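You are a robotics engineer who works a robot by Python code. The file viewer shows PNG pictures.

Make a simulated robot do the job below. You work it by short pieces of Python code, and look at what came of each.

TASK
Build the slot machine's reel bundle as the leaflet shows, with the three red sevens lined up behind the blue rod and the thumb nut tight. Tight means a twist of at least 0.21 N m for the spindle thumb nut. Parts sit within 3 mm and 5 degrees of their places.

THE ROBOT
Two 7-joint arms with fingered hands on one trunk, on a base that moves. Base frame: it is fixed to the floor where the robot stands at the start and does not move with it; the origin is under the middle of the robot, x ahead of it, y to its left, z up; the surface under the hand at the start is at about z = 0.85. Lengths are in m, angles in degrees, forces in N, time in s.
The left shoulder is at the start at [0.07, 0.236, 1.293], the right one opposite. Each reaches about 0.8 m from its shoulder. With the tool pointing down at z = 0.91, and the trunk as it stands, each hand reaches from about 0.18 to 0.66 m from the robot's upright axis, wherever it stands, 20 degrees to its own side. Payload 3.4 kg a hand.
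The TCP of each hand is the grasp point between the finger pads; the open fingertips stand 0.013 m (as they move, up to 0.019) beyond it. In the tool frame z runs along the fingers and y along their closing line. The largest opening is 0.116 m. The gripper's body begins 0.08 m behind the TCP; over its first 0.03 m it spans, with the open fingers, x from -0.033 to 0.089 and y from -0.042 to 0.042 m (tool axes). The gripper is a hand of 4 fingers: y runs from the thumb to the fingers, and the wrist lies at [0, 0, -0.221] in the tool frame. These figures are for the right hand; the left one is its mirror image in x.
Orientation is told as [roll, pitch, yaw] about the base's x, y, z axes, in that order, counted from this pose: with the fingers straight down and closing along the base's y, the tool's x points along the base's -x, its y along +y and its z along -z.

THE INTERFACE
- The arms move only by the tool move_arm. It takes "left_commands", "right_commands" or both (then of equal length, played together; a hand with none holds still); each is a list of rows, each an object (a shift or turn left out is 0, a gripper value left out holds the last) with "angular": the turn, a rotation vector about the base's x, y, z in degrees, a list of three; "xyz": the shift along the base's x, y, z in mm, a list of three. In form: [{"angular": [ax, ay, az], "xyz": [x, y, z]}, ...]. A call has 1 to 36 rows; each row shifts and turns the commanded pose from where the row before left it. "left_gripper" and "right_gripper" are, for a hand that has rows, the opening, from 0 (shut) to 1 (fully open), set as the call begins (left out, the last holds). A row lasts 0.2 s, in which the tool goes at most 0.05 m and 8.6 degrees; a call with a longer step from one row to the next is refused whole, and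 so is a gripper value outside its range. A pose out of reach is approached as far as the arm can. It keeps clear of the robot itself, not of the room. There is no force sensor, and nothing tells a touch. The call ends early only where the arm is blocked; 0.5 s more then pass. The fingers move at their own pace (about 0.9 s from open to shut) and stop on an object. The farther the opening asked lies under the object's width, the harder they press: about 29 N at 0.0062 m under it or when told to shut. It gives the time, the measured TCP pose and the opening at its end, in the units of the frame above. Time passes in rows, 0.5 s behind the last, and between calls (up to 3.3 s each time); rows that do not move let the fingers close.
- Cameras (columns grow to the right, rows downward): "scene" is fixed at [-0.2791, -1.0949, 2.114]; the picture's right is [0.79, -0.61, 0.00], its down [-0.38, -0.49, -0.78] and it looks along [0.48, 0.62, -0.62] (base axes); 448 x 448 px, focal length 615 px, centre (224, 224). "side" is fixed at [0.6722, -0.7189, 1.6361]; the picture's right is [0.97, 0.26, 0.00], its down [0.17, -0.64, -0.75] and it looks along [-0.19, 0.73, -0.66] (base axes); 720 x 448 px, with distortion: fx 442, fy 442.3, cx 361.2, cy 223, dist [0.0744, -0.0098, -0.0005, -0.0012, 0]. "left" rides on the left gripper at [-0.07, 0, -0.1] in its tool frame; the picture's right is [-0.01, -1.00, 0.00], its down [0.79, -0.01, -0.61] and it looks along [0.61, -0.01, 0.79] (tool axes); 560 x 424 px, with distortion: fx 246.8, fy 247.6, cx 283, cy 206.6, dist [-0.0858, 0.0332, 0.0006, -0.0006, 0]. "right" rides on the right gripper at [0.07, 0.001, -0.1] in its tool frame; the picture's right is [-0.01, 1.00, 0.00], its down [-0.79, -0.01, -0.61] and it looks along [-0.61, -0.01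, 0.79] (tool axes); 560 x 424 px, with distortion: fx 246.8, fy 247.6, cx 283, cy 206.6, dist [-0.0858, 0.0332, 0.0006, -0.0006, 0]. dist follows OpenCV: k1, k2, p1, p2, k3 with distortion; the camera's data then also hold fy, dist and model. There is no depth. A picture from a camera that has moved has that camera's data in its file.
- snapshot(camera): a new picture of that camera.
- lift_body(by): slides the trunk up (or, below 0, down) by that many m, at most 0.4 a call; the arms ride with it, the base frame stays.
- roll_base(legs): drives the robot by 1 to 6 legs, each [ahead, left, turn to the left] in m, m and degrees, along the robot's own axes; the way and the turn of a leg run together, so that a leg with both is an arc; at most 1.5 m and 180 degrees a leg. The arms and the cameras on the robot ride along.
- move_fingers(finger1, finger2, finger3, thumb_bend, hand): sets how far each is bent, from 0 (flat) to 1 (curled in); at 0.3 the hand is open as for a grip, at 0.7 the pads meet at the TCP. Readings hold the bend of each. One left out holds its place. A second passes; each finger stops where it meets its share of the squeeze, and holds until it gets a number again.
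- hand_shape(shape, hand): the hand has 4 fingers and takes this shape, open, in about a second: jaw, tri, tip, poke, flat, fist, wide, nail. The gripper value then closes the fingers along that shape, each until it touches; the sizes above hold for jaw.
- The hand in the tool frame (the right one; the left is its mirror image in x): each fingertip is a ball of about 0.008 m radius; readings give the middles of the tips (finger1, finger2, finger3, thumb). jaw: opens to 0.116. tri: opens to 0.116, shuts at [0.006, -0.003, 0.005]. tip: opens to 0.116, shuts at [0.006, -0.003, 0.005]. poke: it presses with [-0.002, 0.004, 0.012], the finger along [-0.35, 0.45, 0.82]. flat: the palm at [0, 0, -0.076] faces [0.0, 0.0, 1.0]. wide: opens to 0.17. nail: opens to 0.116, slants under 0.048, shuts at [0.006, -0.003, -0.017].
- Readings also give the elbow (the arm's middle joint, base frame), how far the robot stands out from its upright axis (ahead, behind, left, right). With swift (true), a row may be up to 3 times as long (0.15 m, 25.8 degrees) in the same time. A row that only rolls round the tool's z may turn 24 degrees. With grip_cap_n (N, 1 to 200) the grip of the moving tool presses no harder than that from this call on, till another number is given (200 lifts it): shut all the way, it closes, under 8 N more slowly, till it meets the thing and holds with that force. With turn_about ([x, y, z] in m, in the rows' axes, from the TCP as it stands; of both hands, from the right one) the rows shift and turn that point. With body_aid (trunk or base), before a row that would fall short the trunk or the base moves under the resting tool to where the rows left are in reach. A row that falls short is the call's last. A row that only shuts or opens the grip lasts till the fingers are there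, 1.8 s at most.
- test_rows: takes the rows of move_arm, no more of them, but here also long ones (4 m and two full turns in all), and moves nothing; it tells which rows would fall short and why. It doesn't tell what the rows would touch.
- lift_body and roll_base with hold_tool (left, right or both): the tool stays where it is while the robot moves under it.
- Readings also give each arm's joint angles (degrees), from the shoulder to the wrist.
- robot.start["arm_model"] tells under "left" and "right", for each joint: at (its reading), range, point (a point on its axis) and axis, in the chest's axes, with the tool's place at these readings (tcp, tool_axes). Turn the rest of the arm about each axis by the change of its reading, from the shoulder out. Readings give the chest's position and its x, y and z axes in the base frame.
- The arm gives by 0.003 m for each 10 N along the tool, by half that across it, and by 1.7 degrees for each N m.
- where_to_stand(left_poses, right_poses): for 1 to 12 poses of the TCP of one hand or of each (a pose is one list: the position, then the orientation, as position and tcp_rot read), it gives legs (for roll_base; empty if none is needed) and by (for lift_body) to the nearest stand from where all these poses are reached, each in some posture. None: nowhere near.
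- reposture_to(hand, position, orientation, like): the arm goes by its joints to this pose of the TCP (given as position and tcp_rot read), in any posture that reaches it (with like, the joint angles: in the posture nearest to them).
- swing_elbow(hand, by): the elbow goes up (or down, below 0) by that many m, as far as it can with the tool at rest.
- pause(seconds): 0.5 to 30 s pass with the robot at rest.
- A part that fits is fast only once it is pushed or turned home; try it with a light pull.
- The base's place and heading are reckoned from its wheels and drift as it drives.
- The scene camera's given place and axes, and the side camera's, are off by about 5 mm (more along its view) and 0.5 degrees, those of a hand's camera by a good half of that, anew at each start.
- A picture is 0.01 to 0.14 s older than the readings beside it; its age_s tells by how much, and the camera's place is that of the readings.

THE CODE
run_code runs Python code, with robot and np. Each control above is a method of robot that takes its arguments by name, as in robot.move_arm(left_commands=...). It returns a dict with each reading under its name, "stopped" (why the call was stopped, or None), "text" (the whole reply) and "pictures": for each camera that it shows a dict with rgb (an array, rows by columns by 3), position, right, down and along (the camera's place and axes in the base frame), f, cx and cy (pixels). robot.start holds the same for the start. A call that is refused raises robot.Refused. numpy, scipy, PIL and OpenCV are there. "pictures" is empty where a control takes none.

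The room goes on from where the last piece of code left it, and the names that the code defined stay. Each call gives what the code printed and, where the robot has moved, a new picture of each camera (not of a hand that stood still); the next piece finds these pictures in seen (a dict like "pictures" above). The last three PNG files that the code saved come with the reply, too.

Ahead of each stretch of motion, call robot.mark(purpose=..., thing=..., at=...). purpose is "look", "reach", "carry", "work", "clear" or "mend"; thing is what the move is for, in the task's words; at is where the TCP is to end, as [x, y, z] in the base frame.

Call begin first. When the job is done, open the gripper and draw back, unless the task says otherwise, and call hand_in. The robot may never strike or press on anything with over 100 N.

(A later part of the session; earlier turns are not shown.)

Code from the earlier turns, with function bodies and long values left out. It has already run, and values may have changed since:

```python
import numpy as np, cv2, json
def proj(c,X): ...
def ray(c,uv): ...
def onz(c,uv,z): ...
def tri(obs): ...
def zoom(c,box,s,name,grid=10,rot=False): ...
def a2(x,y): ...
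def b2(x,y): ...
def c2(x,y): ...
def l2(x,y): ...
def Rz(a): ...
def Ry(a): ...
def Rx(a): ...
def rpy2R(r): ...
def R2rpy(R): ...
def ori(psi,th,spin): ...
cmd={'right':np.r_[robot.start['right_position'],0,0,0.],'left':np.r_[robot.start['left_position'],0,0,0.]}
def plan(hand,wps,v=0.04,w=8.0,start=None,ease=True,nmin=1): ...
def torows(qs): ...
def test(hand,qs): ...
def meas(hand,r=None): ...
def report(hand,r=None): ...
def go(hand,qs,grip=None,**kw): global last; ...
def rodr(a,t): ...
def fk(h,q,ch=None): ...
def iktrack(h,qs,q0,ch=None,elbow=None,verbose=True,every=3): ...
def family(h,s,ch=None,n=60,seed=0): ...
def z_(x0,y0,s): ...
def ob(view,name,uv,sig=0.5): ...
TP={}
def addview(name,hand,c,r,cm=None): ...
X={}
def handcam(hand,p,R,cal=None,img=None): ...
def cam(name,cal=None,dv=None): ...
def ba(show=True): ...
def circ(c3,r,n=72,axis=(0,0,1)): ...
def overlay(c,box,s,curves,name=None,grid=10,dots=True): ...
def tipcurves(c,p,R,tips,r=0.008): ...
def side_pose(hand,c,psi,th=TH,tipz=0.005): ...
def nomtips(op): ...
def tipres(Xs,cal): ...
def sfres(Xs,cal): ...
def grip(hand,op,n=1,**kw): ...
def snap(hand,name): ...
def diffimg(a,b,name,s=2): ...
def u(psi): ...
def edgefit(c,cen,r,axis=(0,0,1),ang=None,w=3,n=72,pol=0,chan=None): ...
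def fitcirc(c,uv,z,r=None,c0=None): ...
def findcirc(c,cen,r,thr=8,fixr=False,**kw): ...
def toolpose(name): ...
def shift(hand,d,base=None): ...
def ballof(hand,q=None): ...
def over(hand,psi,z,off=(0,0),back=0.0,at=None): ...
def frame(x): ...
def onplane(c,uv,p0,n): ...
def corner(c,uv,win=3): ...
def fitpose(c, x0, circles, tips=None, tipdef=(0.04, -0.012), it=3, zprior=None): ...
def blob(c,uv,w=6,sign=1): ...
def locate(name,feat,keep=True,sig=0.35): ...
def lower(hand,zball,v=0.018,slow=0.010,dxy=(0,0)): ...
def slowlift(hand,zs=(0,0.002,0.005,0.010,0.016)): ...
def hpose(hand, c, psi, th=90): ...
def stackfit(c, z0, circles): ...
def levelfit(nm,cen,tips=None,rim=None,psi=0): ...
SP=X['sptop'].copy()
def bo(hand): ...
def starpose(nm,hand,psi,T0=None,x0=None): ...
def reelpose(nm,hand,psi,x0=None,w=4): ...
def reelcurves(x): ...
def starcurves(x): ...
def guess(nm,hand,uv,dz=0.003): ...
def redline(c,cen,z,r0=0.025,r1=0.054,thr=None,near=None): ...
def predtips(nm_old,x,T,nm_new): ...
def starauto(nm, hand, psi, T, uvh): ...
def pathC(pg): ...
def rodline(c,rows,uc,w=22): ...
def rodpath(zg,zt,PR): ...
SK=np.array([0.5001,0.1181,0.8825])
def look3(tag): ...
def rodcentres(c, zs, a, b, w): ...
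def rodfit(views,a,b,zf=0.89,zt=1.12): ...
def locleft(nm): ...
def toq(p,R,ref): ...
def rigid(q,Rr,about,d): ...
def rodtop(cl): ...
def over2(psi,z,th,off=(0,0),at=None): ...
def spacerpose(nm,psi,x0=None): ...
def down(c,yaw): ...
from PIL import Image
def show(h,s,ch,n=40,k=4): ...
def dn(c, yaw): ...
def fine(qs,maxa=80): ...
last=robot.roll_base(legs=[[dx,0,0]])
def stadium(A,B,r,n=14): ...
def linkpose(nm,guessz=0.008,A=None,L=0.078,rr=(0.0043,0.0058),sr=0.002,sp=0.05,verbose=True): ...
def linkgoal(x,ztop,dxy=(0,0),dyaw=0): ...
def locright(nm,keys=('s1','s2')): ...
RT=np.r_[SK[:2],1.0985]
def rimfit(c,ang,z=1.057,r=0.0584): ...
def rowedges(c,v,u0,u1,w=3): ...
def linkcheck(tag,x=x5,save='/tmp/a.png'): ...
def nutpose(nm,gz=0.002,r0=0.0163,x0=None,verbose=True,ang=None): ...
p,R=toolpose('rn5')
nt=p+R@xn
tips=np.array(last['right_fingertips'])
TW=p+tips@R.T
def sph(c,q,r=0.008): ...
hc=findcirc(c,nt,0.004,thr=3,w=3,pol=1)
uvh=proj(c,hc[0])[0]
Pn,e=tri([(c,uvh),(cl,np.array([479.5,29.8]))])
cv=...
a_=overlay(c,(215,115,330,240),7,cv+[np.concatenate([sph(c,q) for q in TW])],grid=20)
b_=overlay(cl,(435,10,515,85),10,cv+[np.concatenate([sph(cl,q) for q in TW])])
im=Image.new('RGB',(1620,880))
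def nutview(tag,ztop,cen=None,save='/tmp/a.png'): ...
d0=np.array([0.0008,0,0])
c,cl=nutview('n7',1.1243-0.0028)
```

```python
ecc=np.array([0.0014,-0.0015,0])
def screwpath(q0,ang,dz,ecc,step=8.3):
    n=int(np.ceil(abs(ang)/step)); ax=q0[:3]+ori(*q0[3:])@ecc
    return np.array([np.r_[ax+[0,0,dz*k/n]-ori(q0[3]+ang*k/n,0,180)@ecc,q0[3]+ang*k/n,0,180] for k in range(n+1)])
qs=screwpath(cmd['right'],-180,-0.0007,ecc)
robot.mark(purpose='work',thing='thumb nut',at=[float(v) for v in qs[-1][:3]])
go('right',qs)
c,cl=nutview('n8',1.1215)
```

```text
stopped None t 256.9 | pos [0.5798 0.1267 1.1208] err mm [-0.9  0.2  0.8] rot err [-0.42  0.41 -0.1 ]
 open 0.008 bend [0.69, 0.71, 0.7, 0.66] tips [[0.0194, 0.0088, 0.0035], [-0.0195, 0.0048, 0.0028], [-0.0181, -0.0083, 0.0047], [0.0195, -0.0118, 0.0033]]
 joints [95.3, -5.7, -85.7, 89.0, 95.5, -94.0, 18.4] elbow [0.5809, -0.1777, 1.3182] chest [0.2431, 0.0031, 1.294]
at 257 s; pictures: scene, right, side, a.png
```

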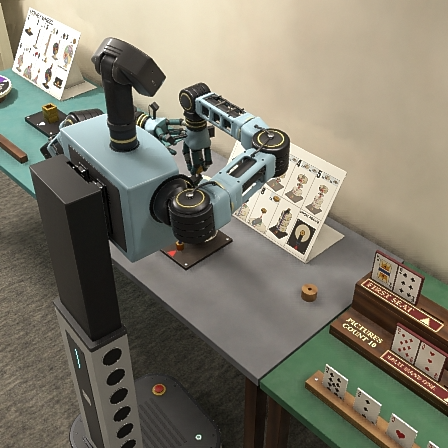

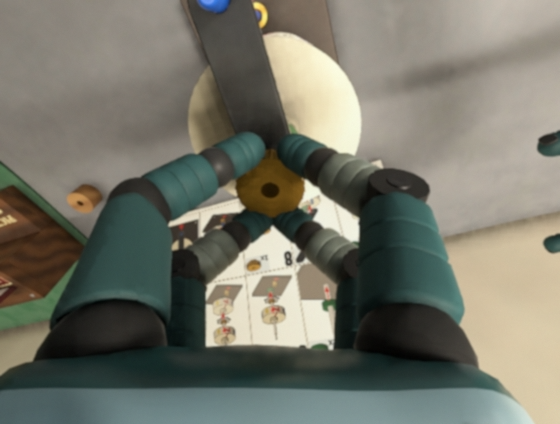

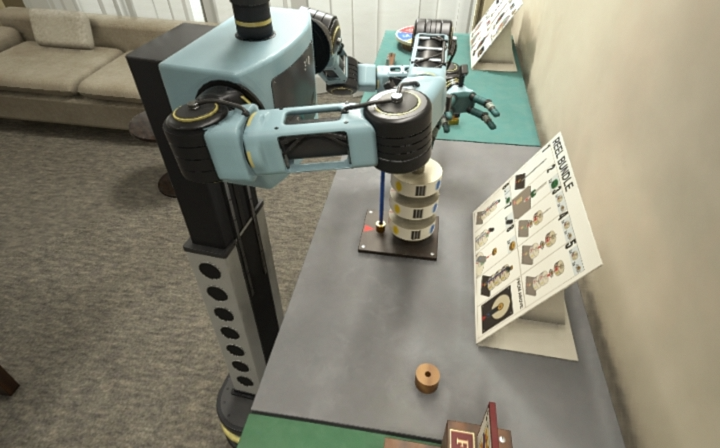

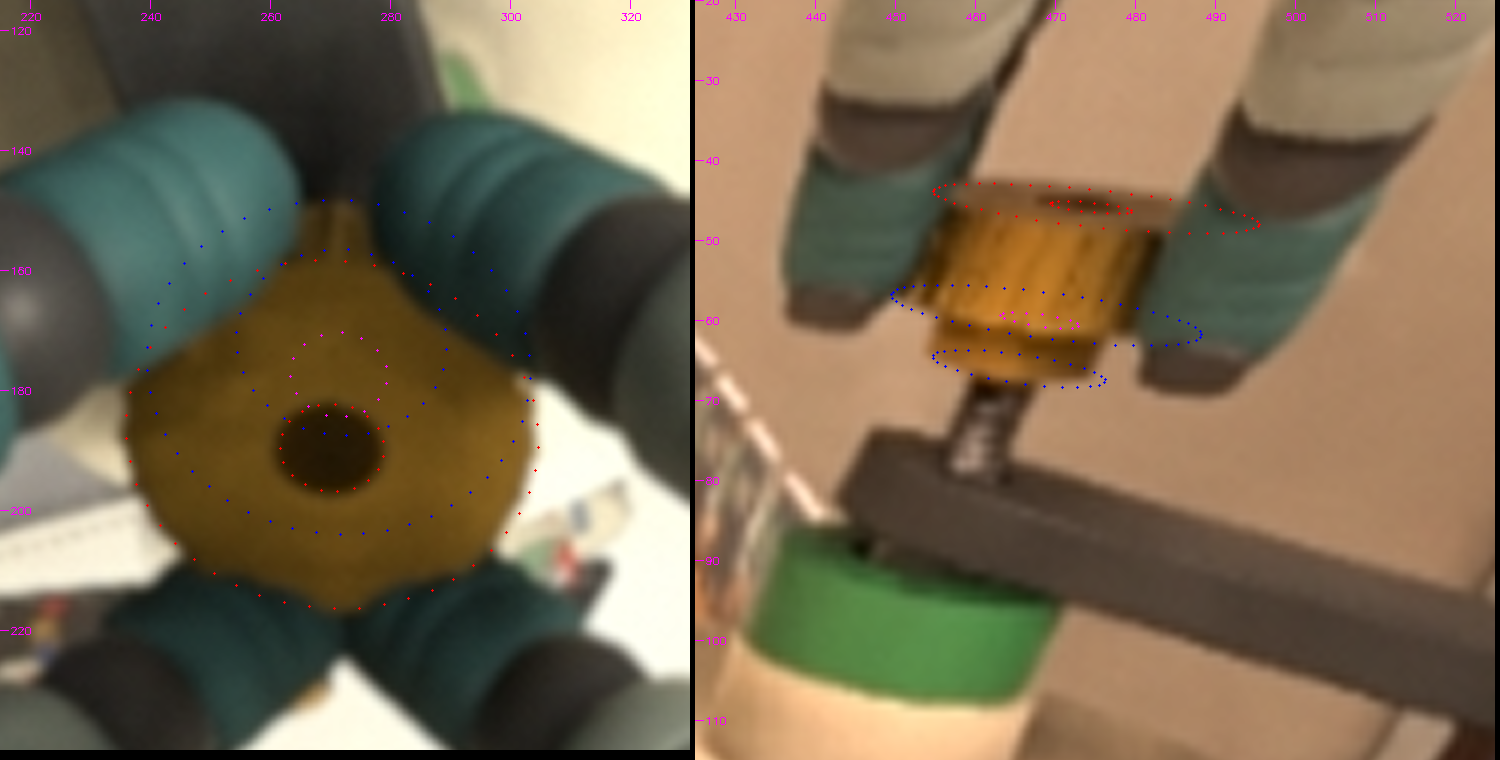

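```python
qs=screwpath(cmd['right'],-148,-0.0005,ecc)
qs[:,0]-=np.linspace(0,0.0005,len(qs))
go('right',qs); print(last['right joints allow a turn about the tool\'s z of'])
c,cl=nutview('n9',1.1215)
```

```text
stopped None t 261.0 | pos [0.5779 0.1239 1.1209] err mm [0.3 0.4 1.4] rot err [ 0.06  0.13 -0.3 ]
 open 0.0075 bend [0.7, 0.72, 0.7, 0.66] tips [[0.0194, 0.0088, 0.0035], [-0.0195, 0.0048, 0.0028], [-0.0181, -0.0083, 0.0047], [0.019, -0.0106, 0.0035]]
 joints [101.2, -4.8, -90.7, 90.9, 101.1, -88.0, 166.7] elbow [0.5753, -0.1808, 1.3489] chest [0.2442, 0.0032, 1.2948]
[20.0, -340.0]
at 261 s; pictures: scene, right, side, a.png
```

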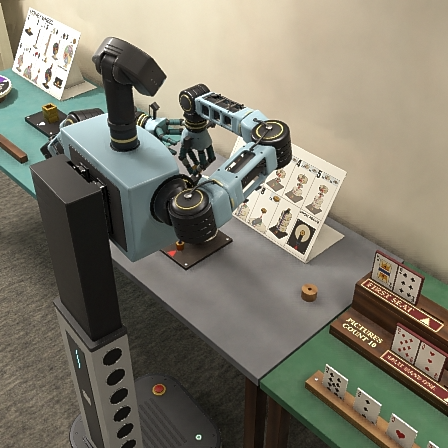

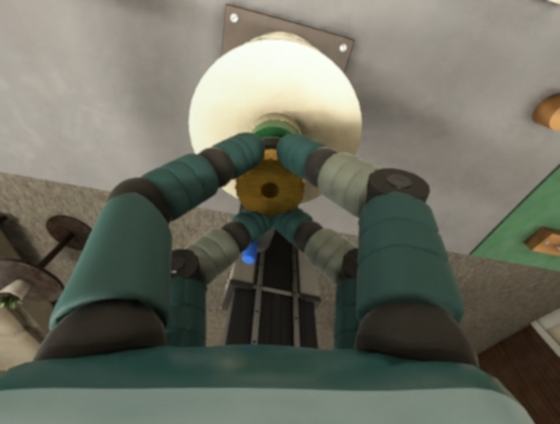

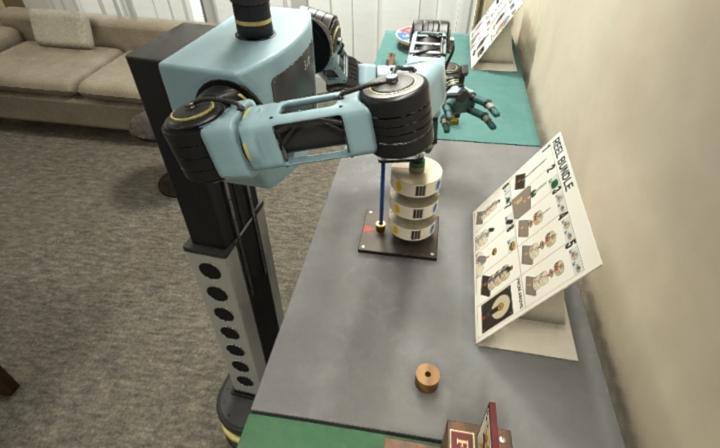

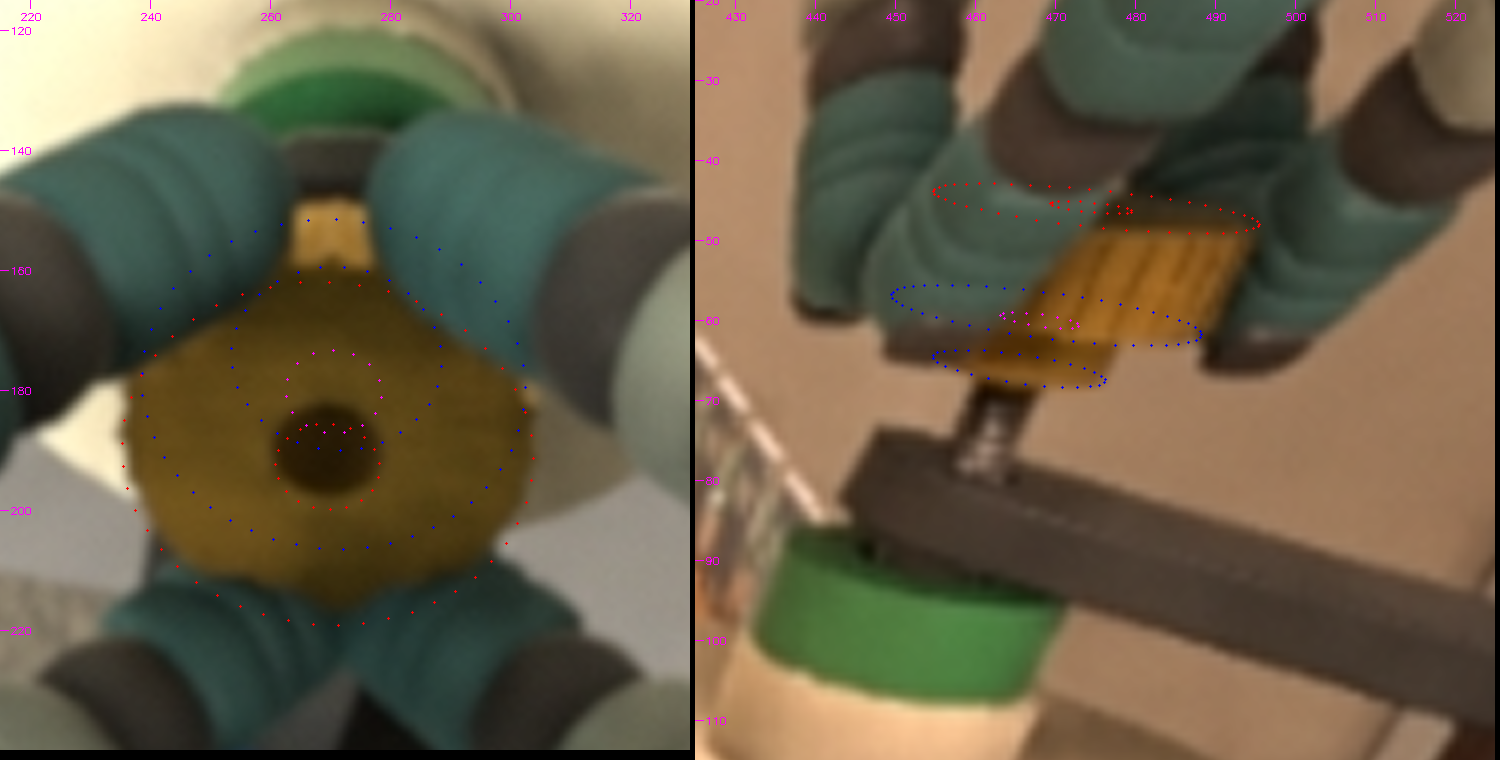

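```python
AXC=np.array([0.5783,0.1255]); Y0,Y1=347.,19.
def rewind(ztop,yaw=Y0,op=0.028):
    q0=cmd['right']; q1=np.r_[AXC,ztop+0.0010,q0[3],0,180]
    n=int(np.ceil(abs(yaw-q0[3])/23.8))
    qs=np.array([q0,q0,q1]+[np.r_[q1[:3],q0[3]+(yaw-q0[3])*k/n,0,180] for k in range(1,n+1)])
    return go('right',qs,grip=op/0.116)
def stroke(yaw=Y1,dz=0.,cap=10,op=0.006,step=23.8):
    q0=cmd['right']; n=int(np.ceil(abs(yaw-q0[3])/step))
    qs=np.array([q0,q0]+[np.r_[q0[:2],q0[2]+dz*k/n,q0[3]+(yaw-q0[3])*k/n,0,180] for k in range(1,n+1)])
    return go('right',qs,grip=op/0.116,grip_cap_n=cap)
robot.mark(purpose='work',thing='thumb nut',at=[float(AXC[0]),float(AXC[1]),1.122])
rewind(1.1212)
c,cl=nutview('n10',1.1212,save='/tmp/b.png')
```

```text
stopped None t 265.5 | pos [0.5789 0.127  1.1249] err mm [0.6 1.5 2.7] rot err [ 0.29 -0.07  0.1 ]
 open 0.0272 bend [0.6, 0.6, 0.6, 0.61] tips [[0.019, 0.0221, 0.0052], [-0.0188, 0.0227, 0.005], [-0.0183, -0.0226, 0.0046], [0.0184, -0.0222, 0.0048]]
 joints [92.2, -5.6, -82.5, 90.2, 92.0, -96.9, -161.0] elbow [0.5783, -0.1796, 1.3062] chest [0.2444, 0.003, 1.2929]
at 265 s; pictures: scene, right, side, b.png
```

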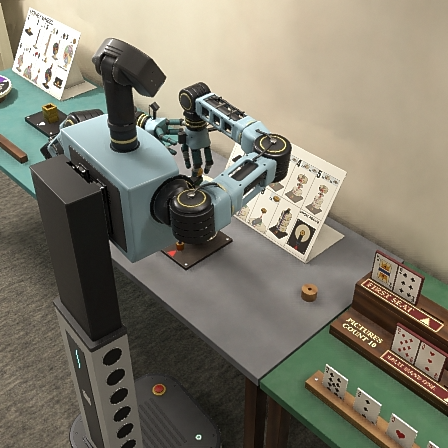

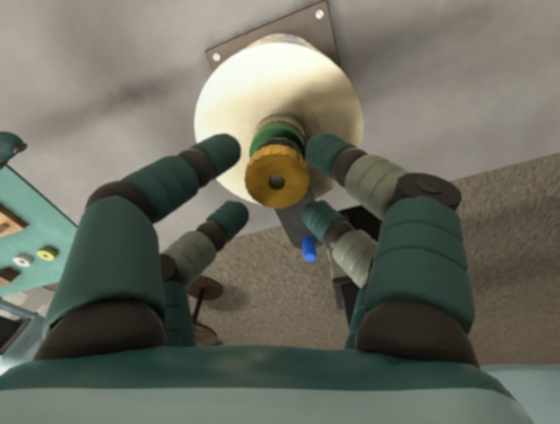

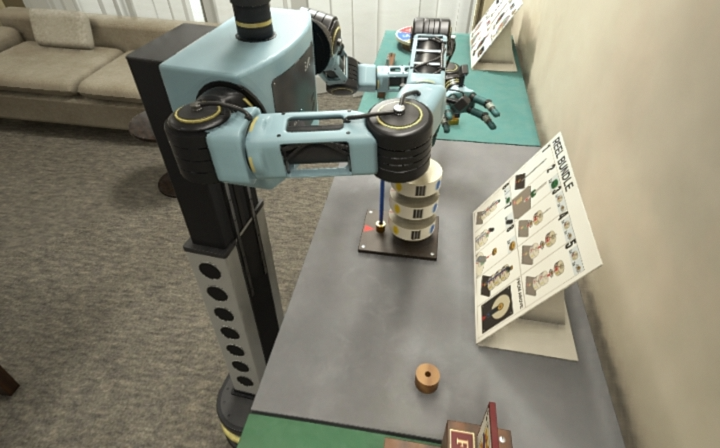

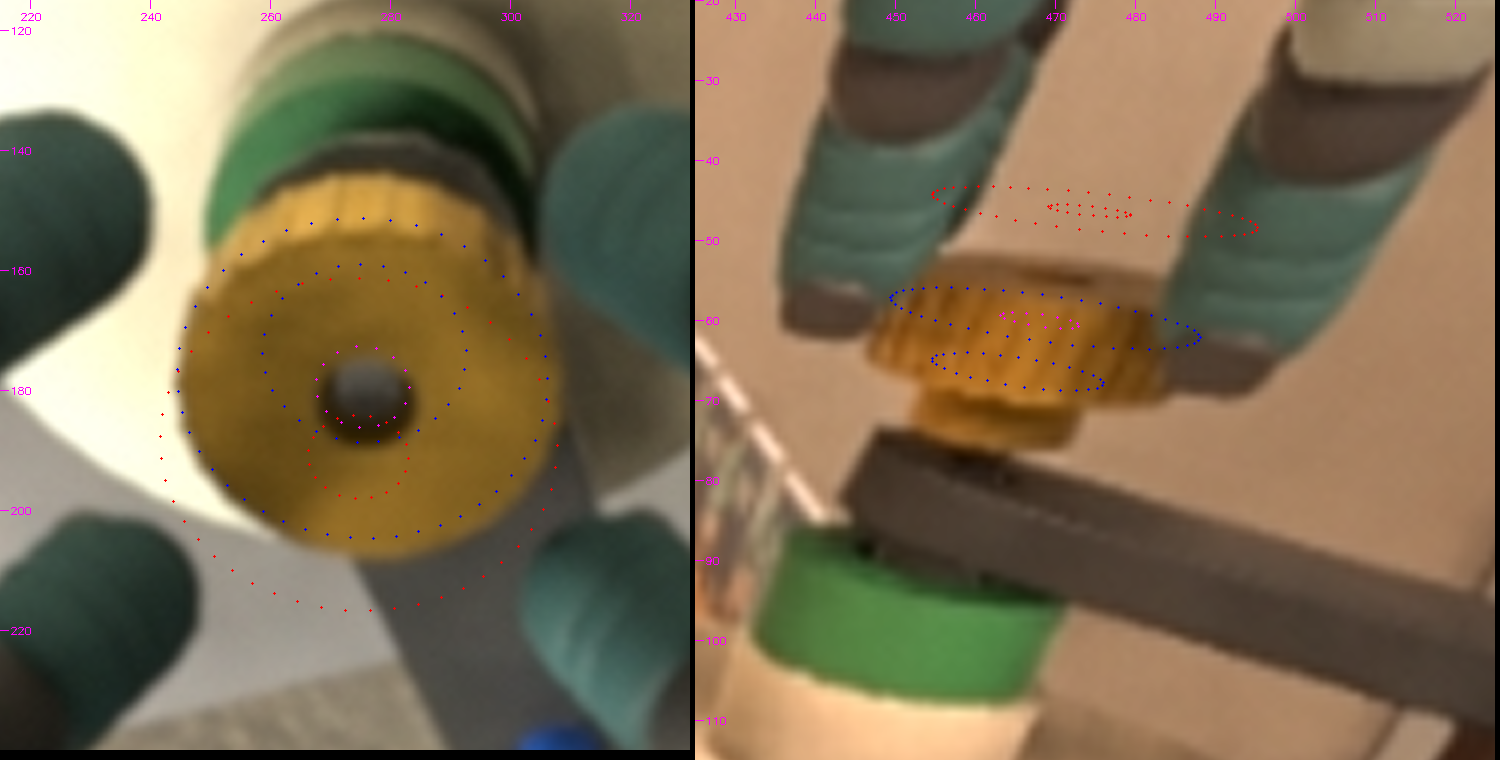

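```python
def nutstereo(tag,z0,save='/tmp/a.png'):
    c=cam('r'+tag)
    try: c=locright('r'+tag,('s3','s4'))
    except Exception as e: print(e)
    cl=cam('l'+tag); cl=locate('l'+tag,{'s3':blob(cl,(348,264),4),'s4':blob(cl,(355.5,203.2),3)},keep=False)
    return c,cl
c,cl=nutstereo('n10',1.1145); p,R=toolpose('rn10'); print('tcp',p)
Pn,e=tri([(c,np.array([276.0,181.8])),(cl,np.array([469.8,54.7]))]); print(Pn,e,(Pn-p)@R)
cv=[np.r_[circ(Pn,0.0158,48),circ(Pn,0.004,20)],np.r_[circ(Pn-[0,0,0.0104],0.0158,48),circ(Pn-[0,0,0.016],0.009,30)],circ(np.r_[SP[:2],1.093],0.0135,40),circ(np.r_[SP[:2],1.085],0.0158,40)]
a_=overlay(c,(215,115,330,240),6,cv,grid=20); b_=overlay(cl,(425,35,505,115),10,cv)
im=Image.new('RGB',(1500,800)); im.paste(Image.fromarray(a_),(0,0)); im.paste(Image.fromarray(b_),(695,0)); im.save('/tmp/a.png')
```

```text
located rn10 [-0.58  0.08  0.06] [ 0.01  0.04 -0.07] res [-0.1 -0.2  0.1  0.3]
located ln10 [-0.24  0.11  0.04] [-0.    0.01  0.  ] res [ 0.1  0.1 -0.1 -0.1]
tcp [0.5784 0.1263 1.1233]
[0.5783 0.1253 1.1146] [array([0. , 0.3]), array([-0.2,  0.1])] [0.0001 0.001  0.0087]
at 265 s; pictures: a.png
```

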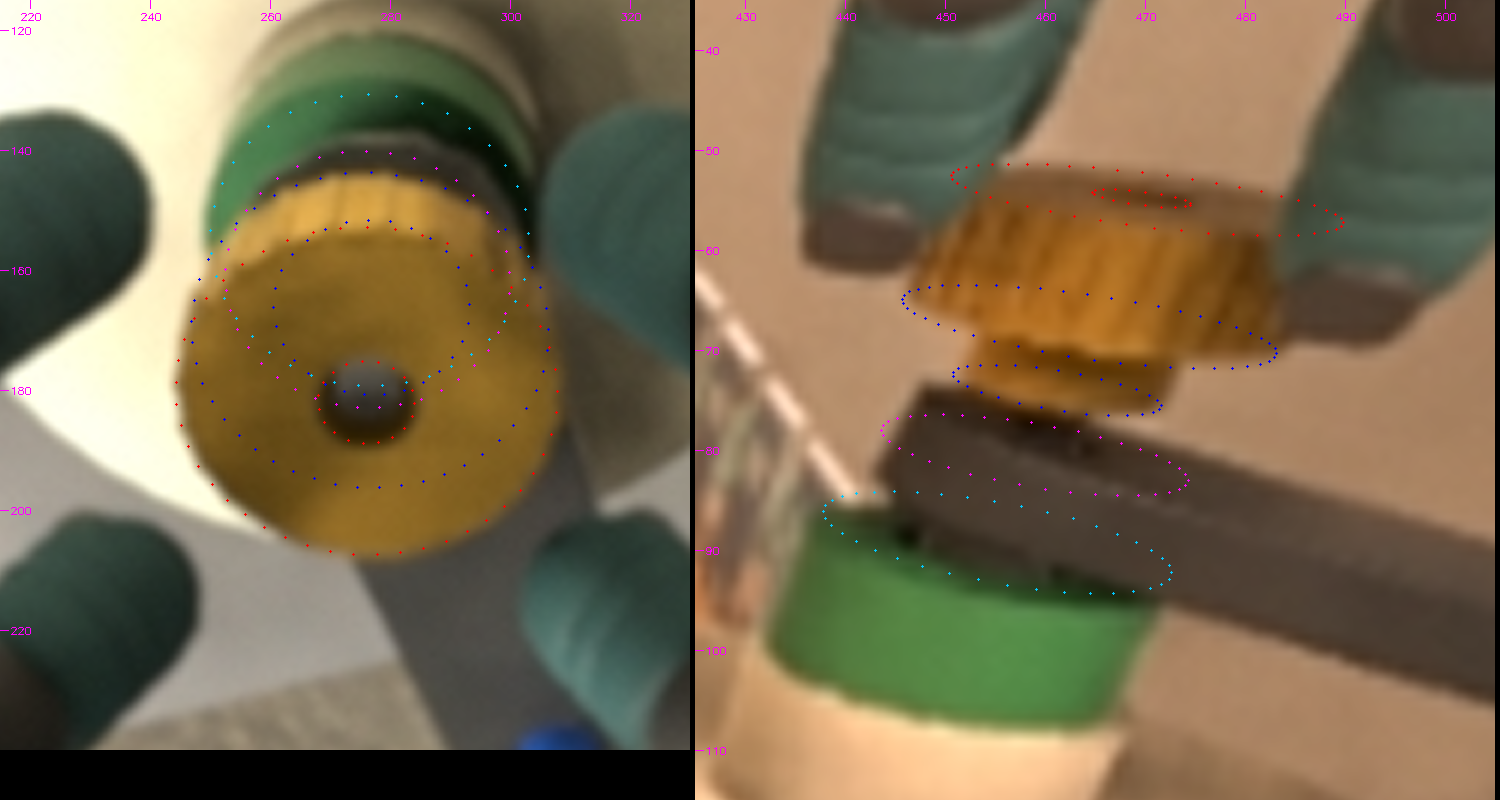

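```python
AXC=np.array([0.5783,0.1248])
def stroke(yaw=Y1,press=0.001,cap=10,op=0.006,step=23.8):
    q0=cmd['right']; q1=shift('right',[0,0,-press]); n=int(np.ceil(abs(yaw-q0[3])/step))
    qs=np.array([q0,q0,q1]+[np.r_[q1[:3],q0[3]+(yaw-q0[3])*k/n,0,180] for k in range(1,n+1)])
    return go('right',qs,grip=op/0.116,grip_cap_n=cap)
q=np.r_[AXC,cmd['right'][2]-0.0075,Y0,0,180]
robot.mark(purpose='work',thing='thumb nut',at=[float(v) for v in q[:3]])
go('right',np.array([cmd['right'],(cmd['right']+q)/2,q]))
stroke(press=0.0012)
c,cl=nutview('n11',1.1135)
```

```text
stopped None t 266.2 | pos [0.5783 0.1273 1.1165] err mm [0.  2.5 1.8] rot err [ 0.29 -0.07  0.  ]
 open 0.0272 bend [0.6, 0.6, 0.6, 0.61] tips [[0.019, 0.0221, 0.0052], [-0.0188, 0.0227, 0.005], [-0.0183, -0.0226, 0.0046], [0.0184, -0.0222, 0.0048]]
 joints [91.4, -5.4, -83.2, 90.6, 91.3, -96.2, -160.8] elbow [0.5831, -0.1765, 1.3019] chest [0.2444, 0.003, 1.2929]
stopped None t 271.4 | pos [0.5777 0.1253 1.1144] err mm [-0.6  0.5  0.9] rot err [ 0.22  0.29 -0.1 ]
 open 0.0088 bend [0.69, 0.69, 0.69, 0.68] tips [[0.0189, 0.0098, 0.0033], [-0.0189, 0.0097, 0.0039], [-0.019, -0.0101, 0.004], [0.019, -0.0091, 0.0034]]
 joints [97.9, -4.9, -88.5, 90.7, 97.9, -90.4, 166.9] elbow [0.578, -0.1857, 1.3299] chest [0.2441, 0.0043, 1.291]
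at 271 s; pictures: scene, right, side, a.png
```

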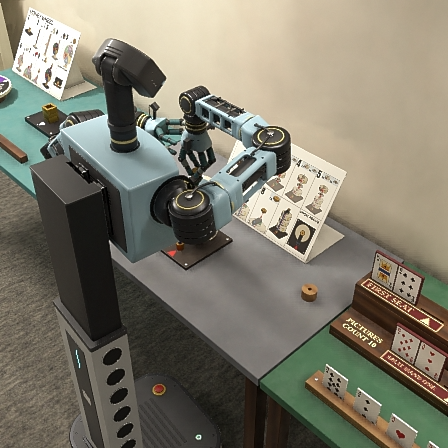

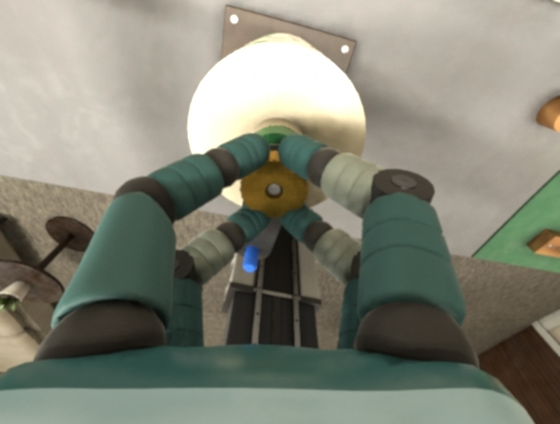

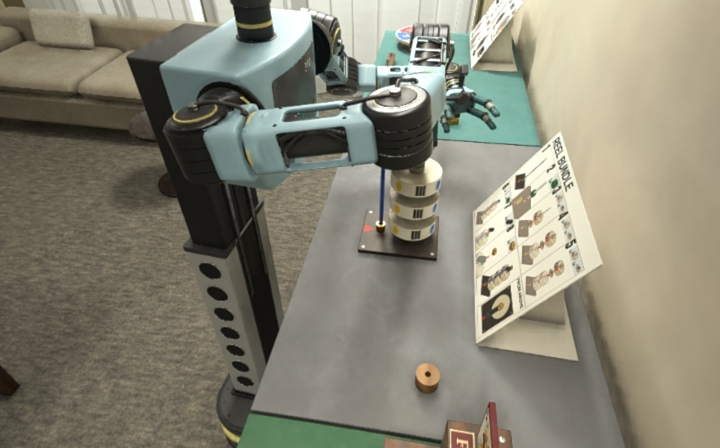

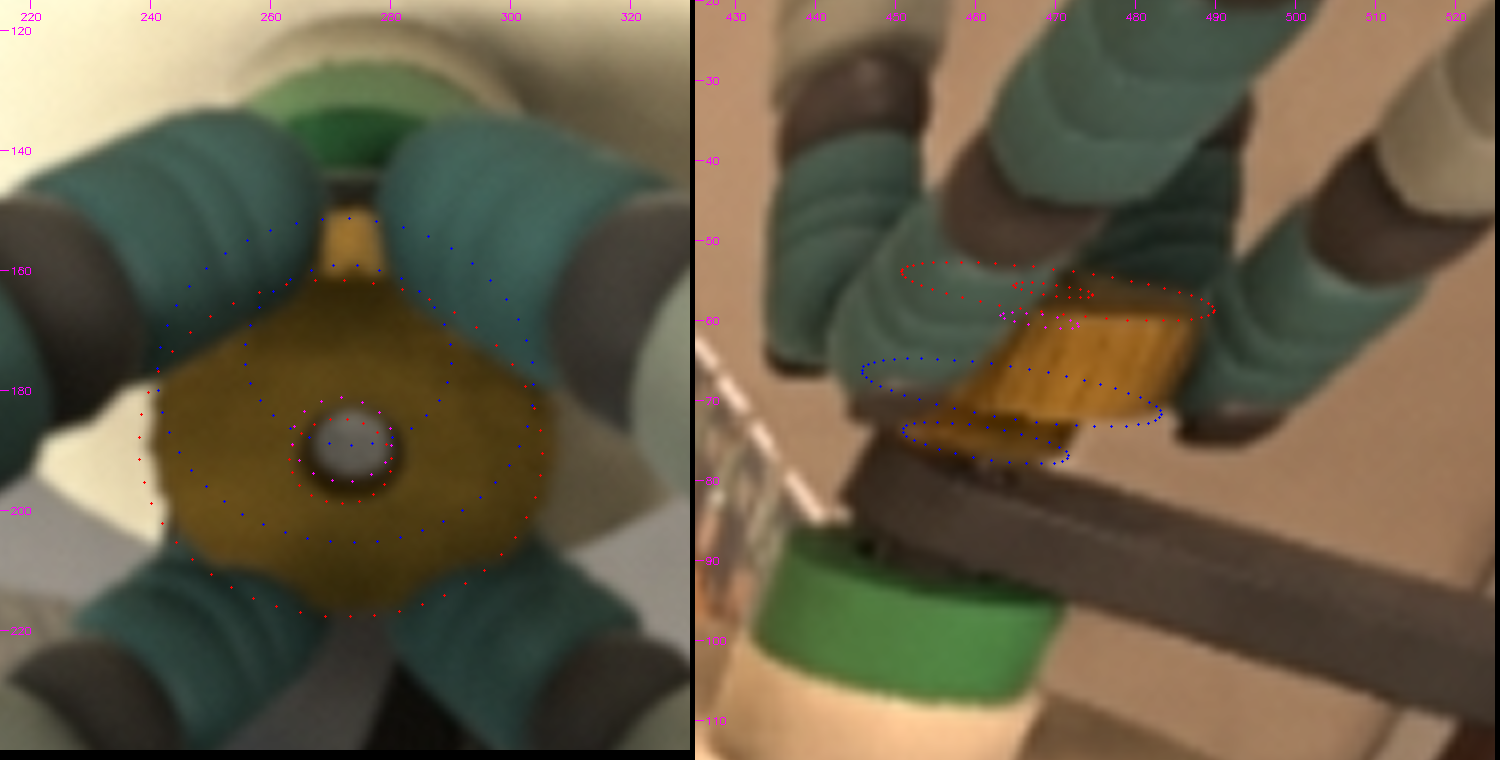

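```python
def vedge(img,u0,u1,v0,v1,chan,sign):
    g=(img.astype(float)@np.array(chan,float))[v0:v1,u0:u1].mean(1); d=sign*np.diff(g); w=np.maximum(d-0.4*d.max(),0); return v0+(w@(np.arange(len(d))+0.5))/w.sum()
def nutheight(tag,zg):
    cl=cam('l'+tag); img=cl['rgb']
    ref=vedge(img,450,462,103,113,(1,0,0),1)
    vg=int(round(proj(cl,np.r_[SP[:2],zg-0.0104])[0][1]))
    uu=int(round(proj(cl,np.r_[SP[:2],zg-0.0104])[0][0]))
    e=vedge(img,uu+10,uu+15,vg,vg+8,(0,0.3,1),1)
    t=vedge(img,uu+2,uu+12,vg-14,vg-6,(1,0,-1),1)
    return ref,e,t
zn=1.1137
rewind(zn-0.001)
c,cl=nutview('n12',zn)
for t,z in (('n10',1.1146),('n12',zn)): print(t,np.round(nutheight(t,z),2))
```

```text
stopped None t 276.6 | pos [0.578  0.1253 1.1149] err mm [-0.3  0.5  1.2] rot err [-0.02 -0.1   0.  ]
 open 0.0289 bend [0.6, 0.6, 0.6, 0.6] tips [[0.0198, 0.0216, 0.0033], [-0.019, 0.0219, 0.0042], [-0.0196, -0.0219, 0.0056], [0.019, -0.0221, 0.006]]
 joints [91.2, -5.6, -83.4, 90.5, 91.1, -96.4, -160.7] elbow [0.5791, -0.1789, 1.3039] chest [0.243, 0.0036, 1.2933]
n10 [107.95  71.03  57.49]
n12 [107.99  72.49  59.53]
at 277 s; pictures: scene, right, side, a.png
```

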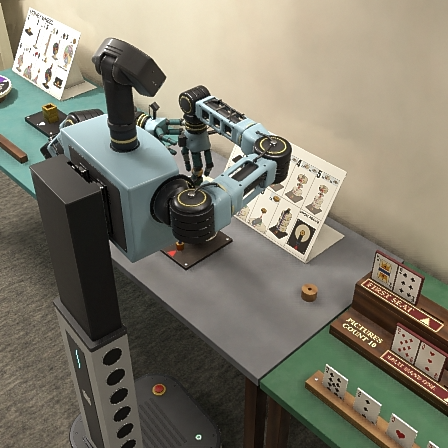

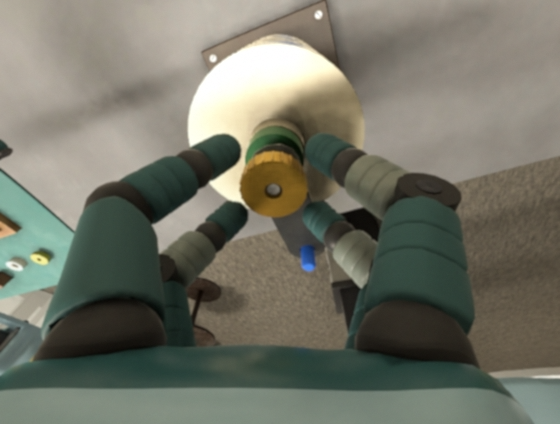

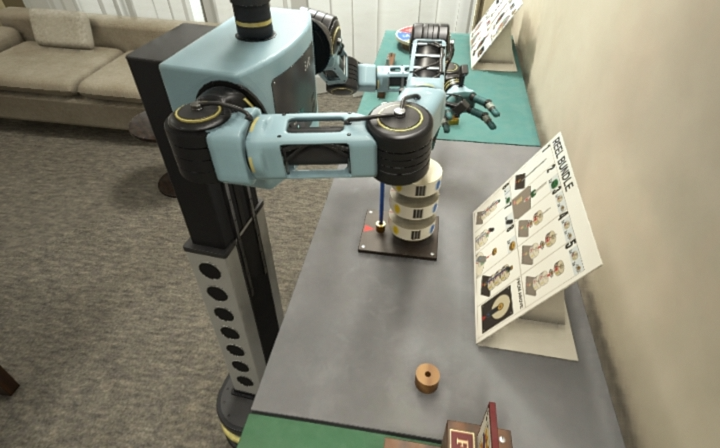

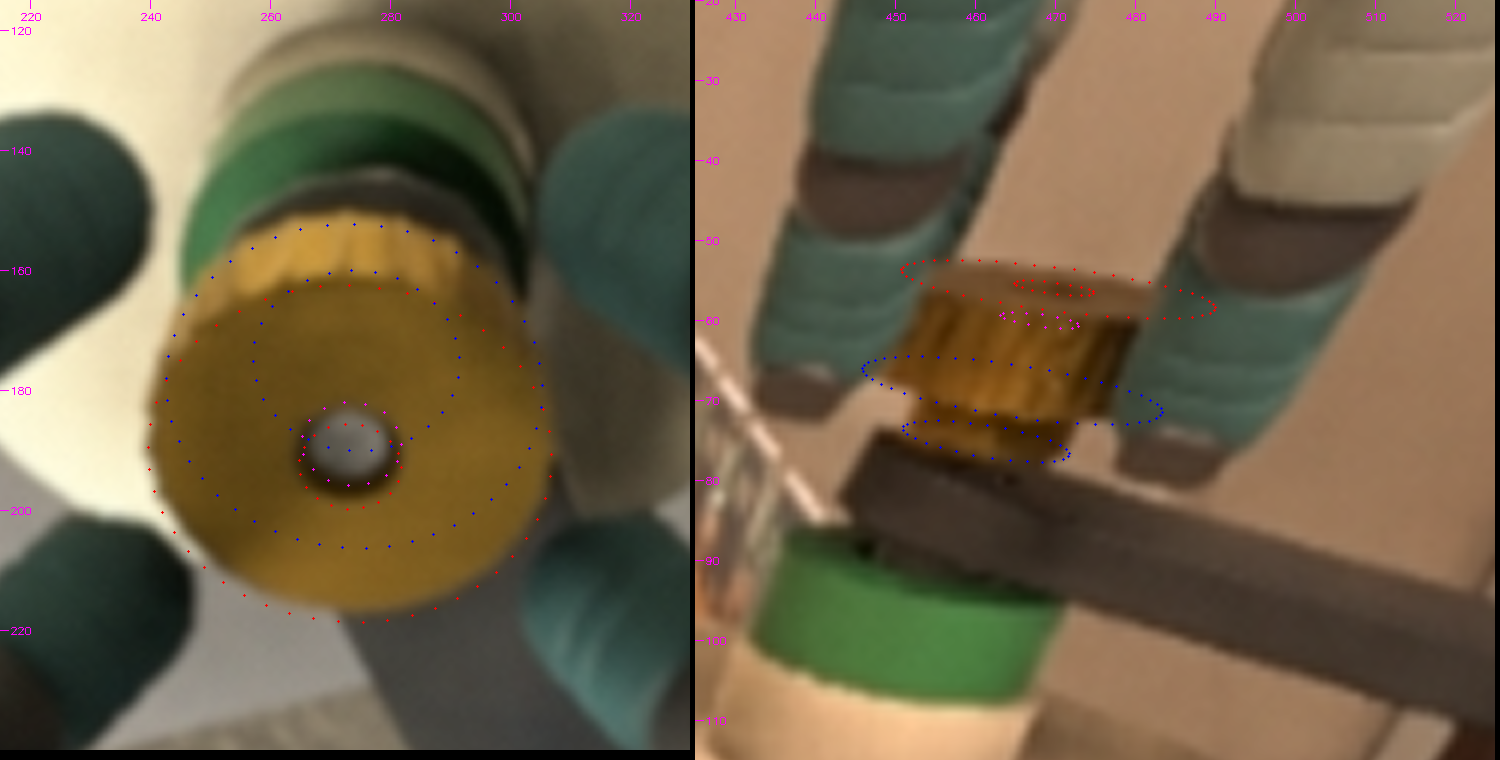

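```python
for k in range(2):
    robot.mark(purpose='work',thing='thumb nut',at=[float(AXC[0]),float(AXC[1]),float(cmd['right'][2]-0.0011)])
    stroke(press=0.0011)
    if last['stopped']: break
    rewind(cmd['right'][2]-0.001)
zn=1.1135-2*0.00114
c,cl=nutview('n13',zn); print(np.round(nutheight('n13',zn),2))
```

```text
stopped None t 282.1 | pos [0.5777 0.1254 1.1139] err mm [-0.6  0.6  1.3] rot err [0.25 0.19 0.1 ]
 open 0.0079 bend [0.69, 0.68, 0.68, 0.68] tips [[0.0194, 0.0109, 0.0027], [-0.0186, 0.0106, 0.0043], [-0.018, -0.0113, 0.0035], [0.0188, -0.0102, 0.0042]]
 joints [97.5, -4.8, -88.5, 90.9, 97.5, -90.3, 166.9] elbow [0.5784, -0.1827, 1.331] chest [0.2434, 0.0039, 1.2923]
stopped None t 286.7 | pos [0.5783 0.1242 1.1141] err mm [ 0.  -0.6  1.5] rot err [ 0.31  0.03 -0.1 ]
 open 0.0302 bend [0.6, 0.6, 0.6, 0.6] tips [[0.018, 0.0216, 0.0053], [-0.0192, 0.0233, 0.0043], [-0.0189, -0.023, 0.0047], [0.019, -0.0228, 0.004]]
 joints [91.0, -5.0, -83.4, 91.1, 91.0, -96.1, -160.7] elbow [0.5773, -0.1843, 1.3044] chest [0.2439, 0.0028, 1.2937]
stopped None t 291.3 | pos [0.5794 0.1257 1.1128] err mm [1.1 0.9 1.3] rot err [ 0.38  0.13 -0.4 ]
 open 0.0079 bend [0.7, 0.69, 0.69, 0.68] tips [[0.0194, 0.0084, 0.0028], [-0.0188, 0.01, 0.0026], [-0.0187, -0.0101, 0.0038], [0.0188, -0.0093, 0.0029]]
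 joints [96.6, -4.6, -87.8, 91.2, 96.5, -91.1, 167.6] elbow [0.5785, -0.1839, 1.324] chest [0.2432, 0.0047, 1.2923]
stopped None t 296.5 | pos [0.5787 0.1264 1.1128] err mm [0.4 1.6 1.3] rot err [0.02 0.1  0.1 ]
 open 0.0281 bend [0.6, 0.61, 0.6, 0.61] tips [[0.0201, 0.0221, 0.0042], [-0.0195, 0.0224, 0.0037], [-0.0191, -0.0218, 0.004], [0.0176, -0.0223, 0.0045]]
 joints [89.9, -5.5, -83.3, 90.5, 89.9, -96.6, -160.8] elbow [0.5804, -0.1786, 1.3028] chest [0.2444, 0.0028, 1.2976]
[108.    75.38  61.32]
at 297 s; pictures: scene, side, a.png
```

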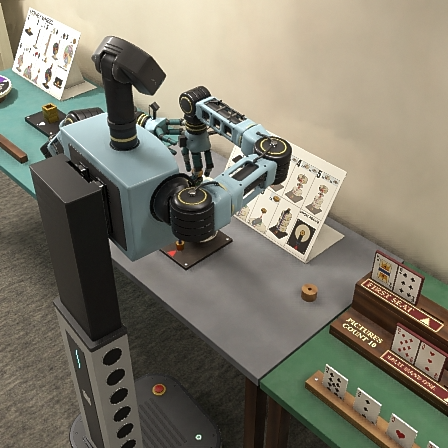

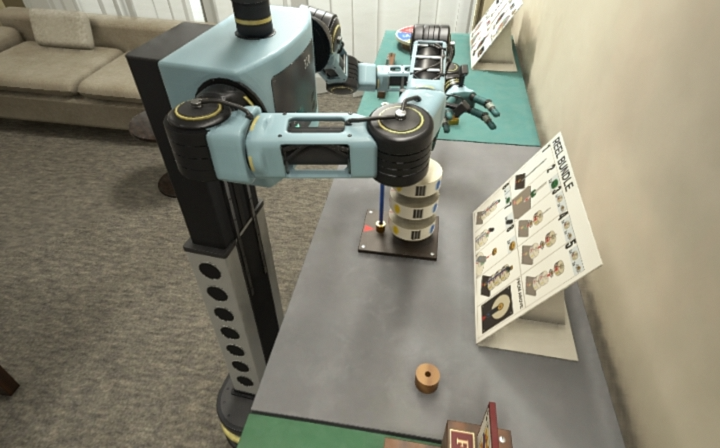

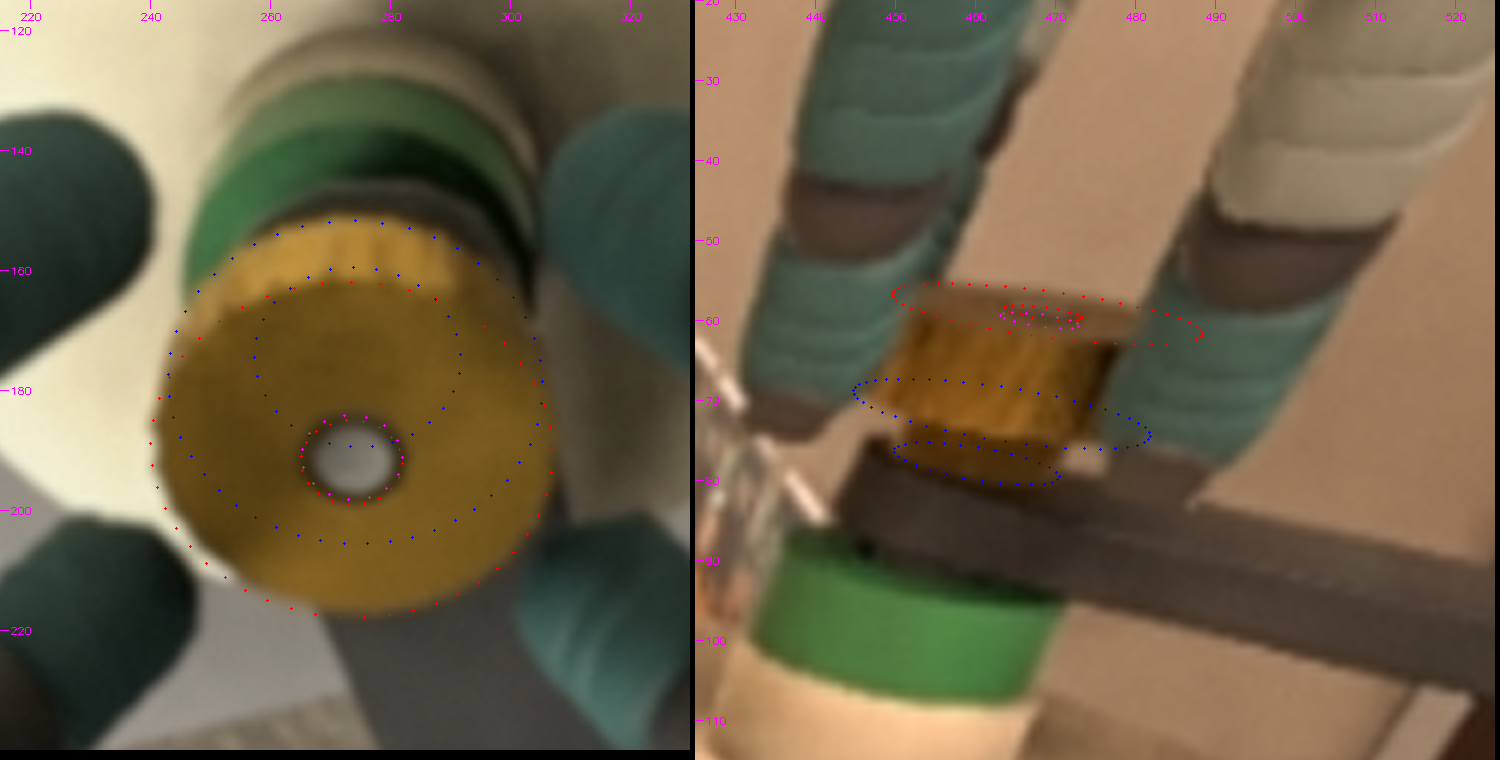

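```python
robot.mark(purpose='work',thing='thumb nut',at=[float(AXC[0]),float(AXC[1]),float(cmd['right'][2]-0.0011)])
stroke(press=0.0010)
snap('right','rn14a')
rewind(cmd['right'][2]-0.001+0.0004)
zn-=0.00114
c,cl=nutview('n14',zn); print(np.round(nutheight('n14',zn),2))
def linkview(tag,save='/tmp/b.png'):
    cl=cam('l'+tag); st=stadium(np.r_[SP[:2],1.092],np.r_[SK[:2],1.092],0.0133)
    overlay(cl,(420,40,560,130),9,[st,st-[0,0,0.008],circ(RT,0.005,24)],save)
linkview('n14')
```

```text
stopped None t 301.2 | pos [0.578  0.1265 1.1114] err mm [-0.3  1.7  0.9] rot err [ 0.22  0.29 -0.2 ]
 open 0.0089 bend [0.7, 0.69, 0.69, 0.68] tips [[0.0187, 0.0091, 0.0026], [-0.0183, 0.0101, 0.0029], [-0.0184, -0.0103, 0.0042], [0.0184, -0.0077, 0.0033]]
 joints [96.4, -4.8, -87.8, 90.9, 96.4, -91.2, 167.2] elbow [0.5801, -0.1832, 1.3233] chest [0.2436, 0.0045, 1.2911]
stopped None t 306.0 | pos [0.5785 0.1255 1.1114] err mm [0.2 0.7 0.5] rot err [ 0.02  0.1  -0.1 ]
 open 0.0296 bend [0.6, 0.61, 0.6, 0.6] tips [[0.0193, 0.0219, 0.0047], [-0.0191, 0.0209, 0.0039], [-0.0195, -0.0234, 0.0041], [0.018, -0.0214, 0.0035]]
 joints [89.6, -5.5, -83.4, 90.8, 89.7, -96.5, -160.7] elbow [0.5796, -0.1817, 1.2995] chest [0.2434, 0.0047, 1.2983]
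[107.98  76.4   62.85]
at 306 s; pictures: scene, side, a.png, b.png
```

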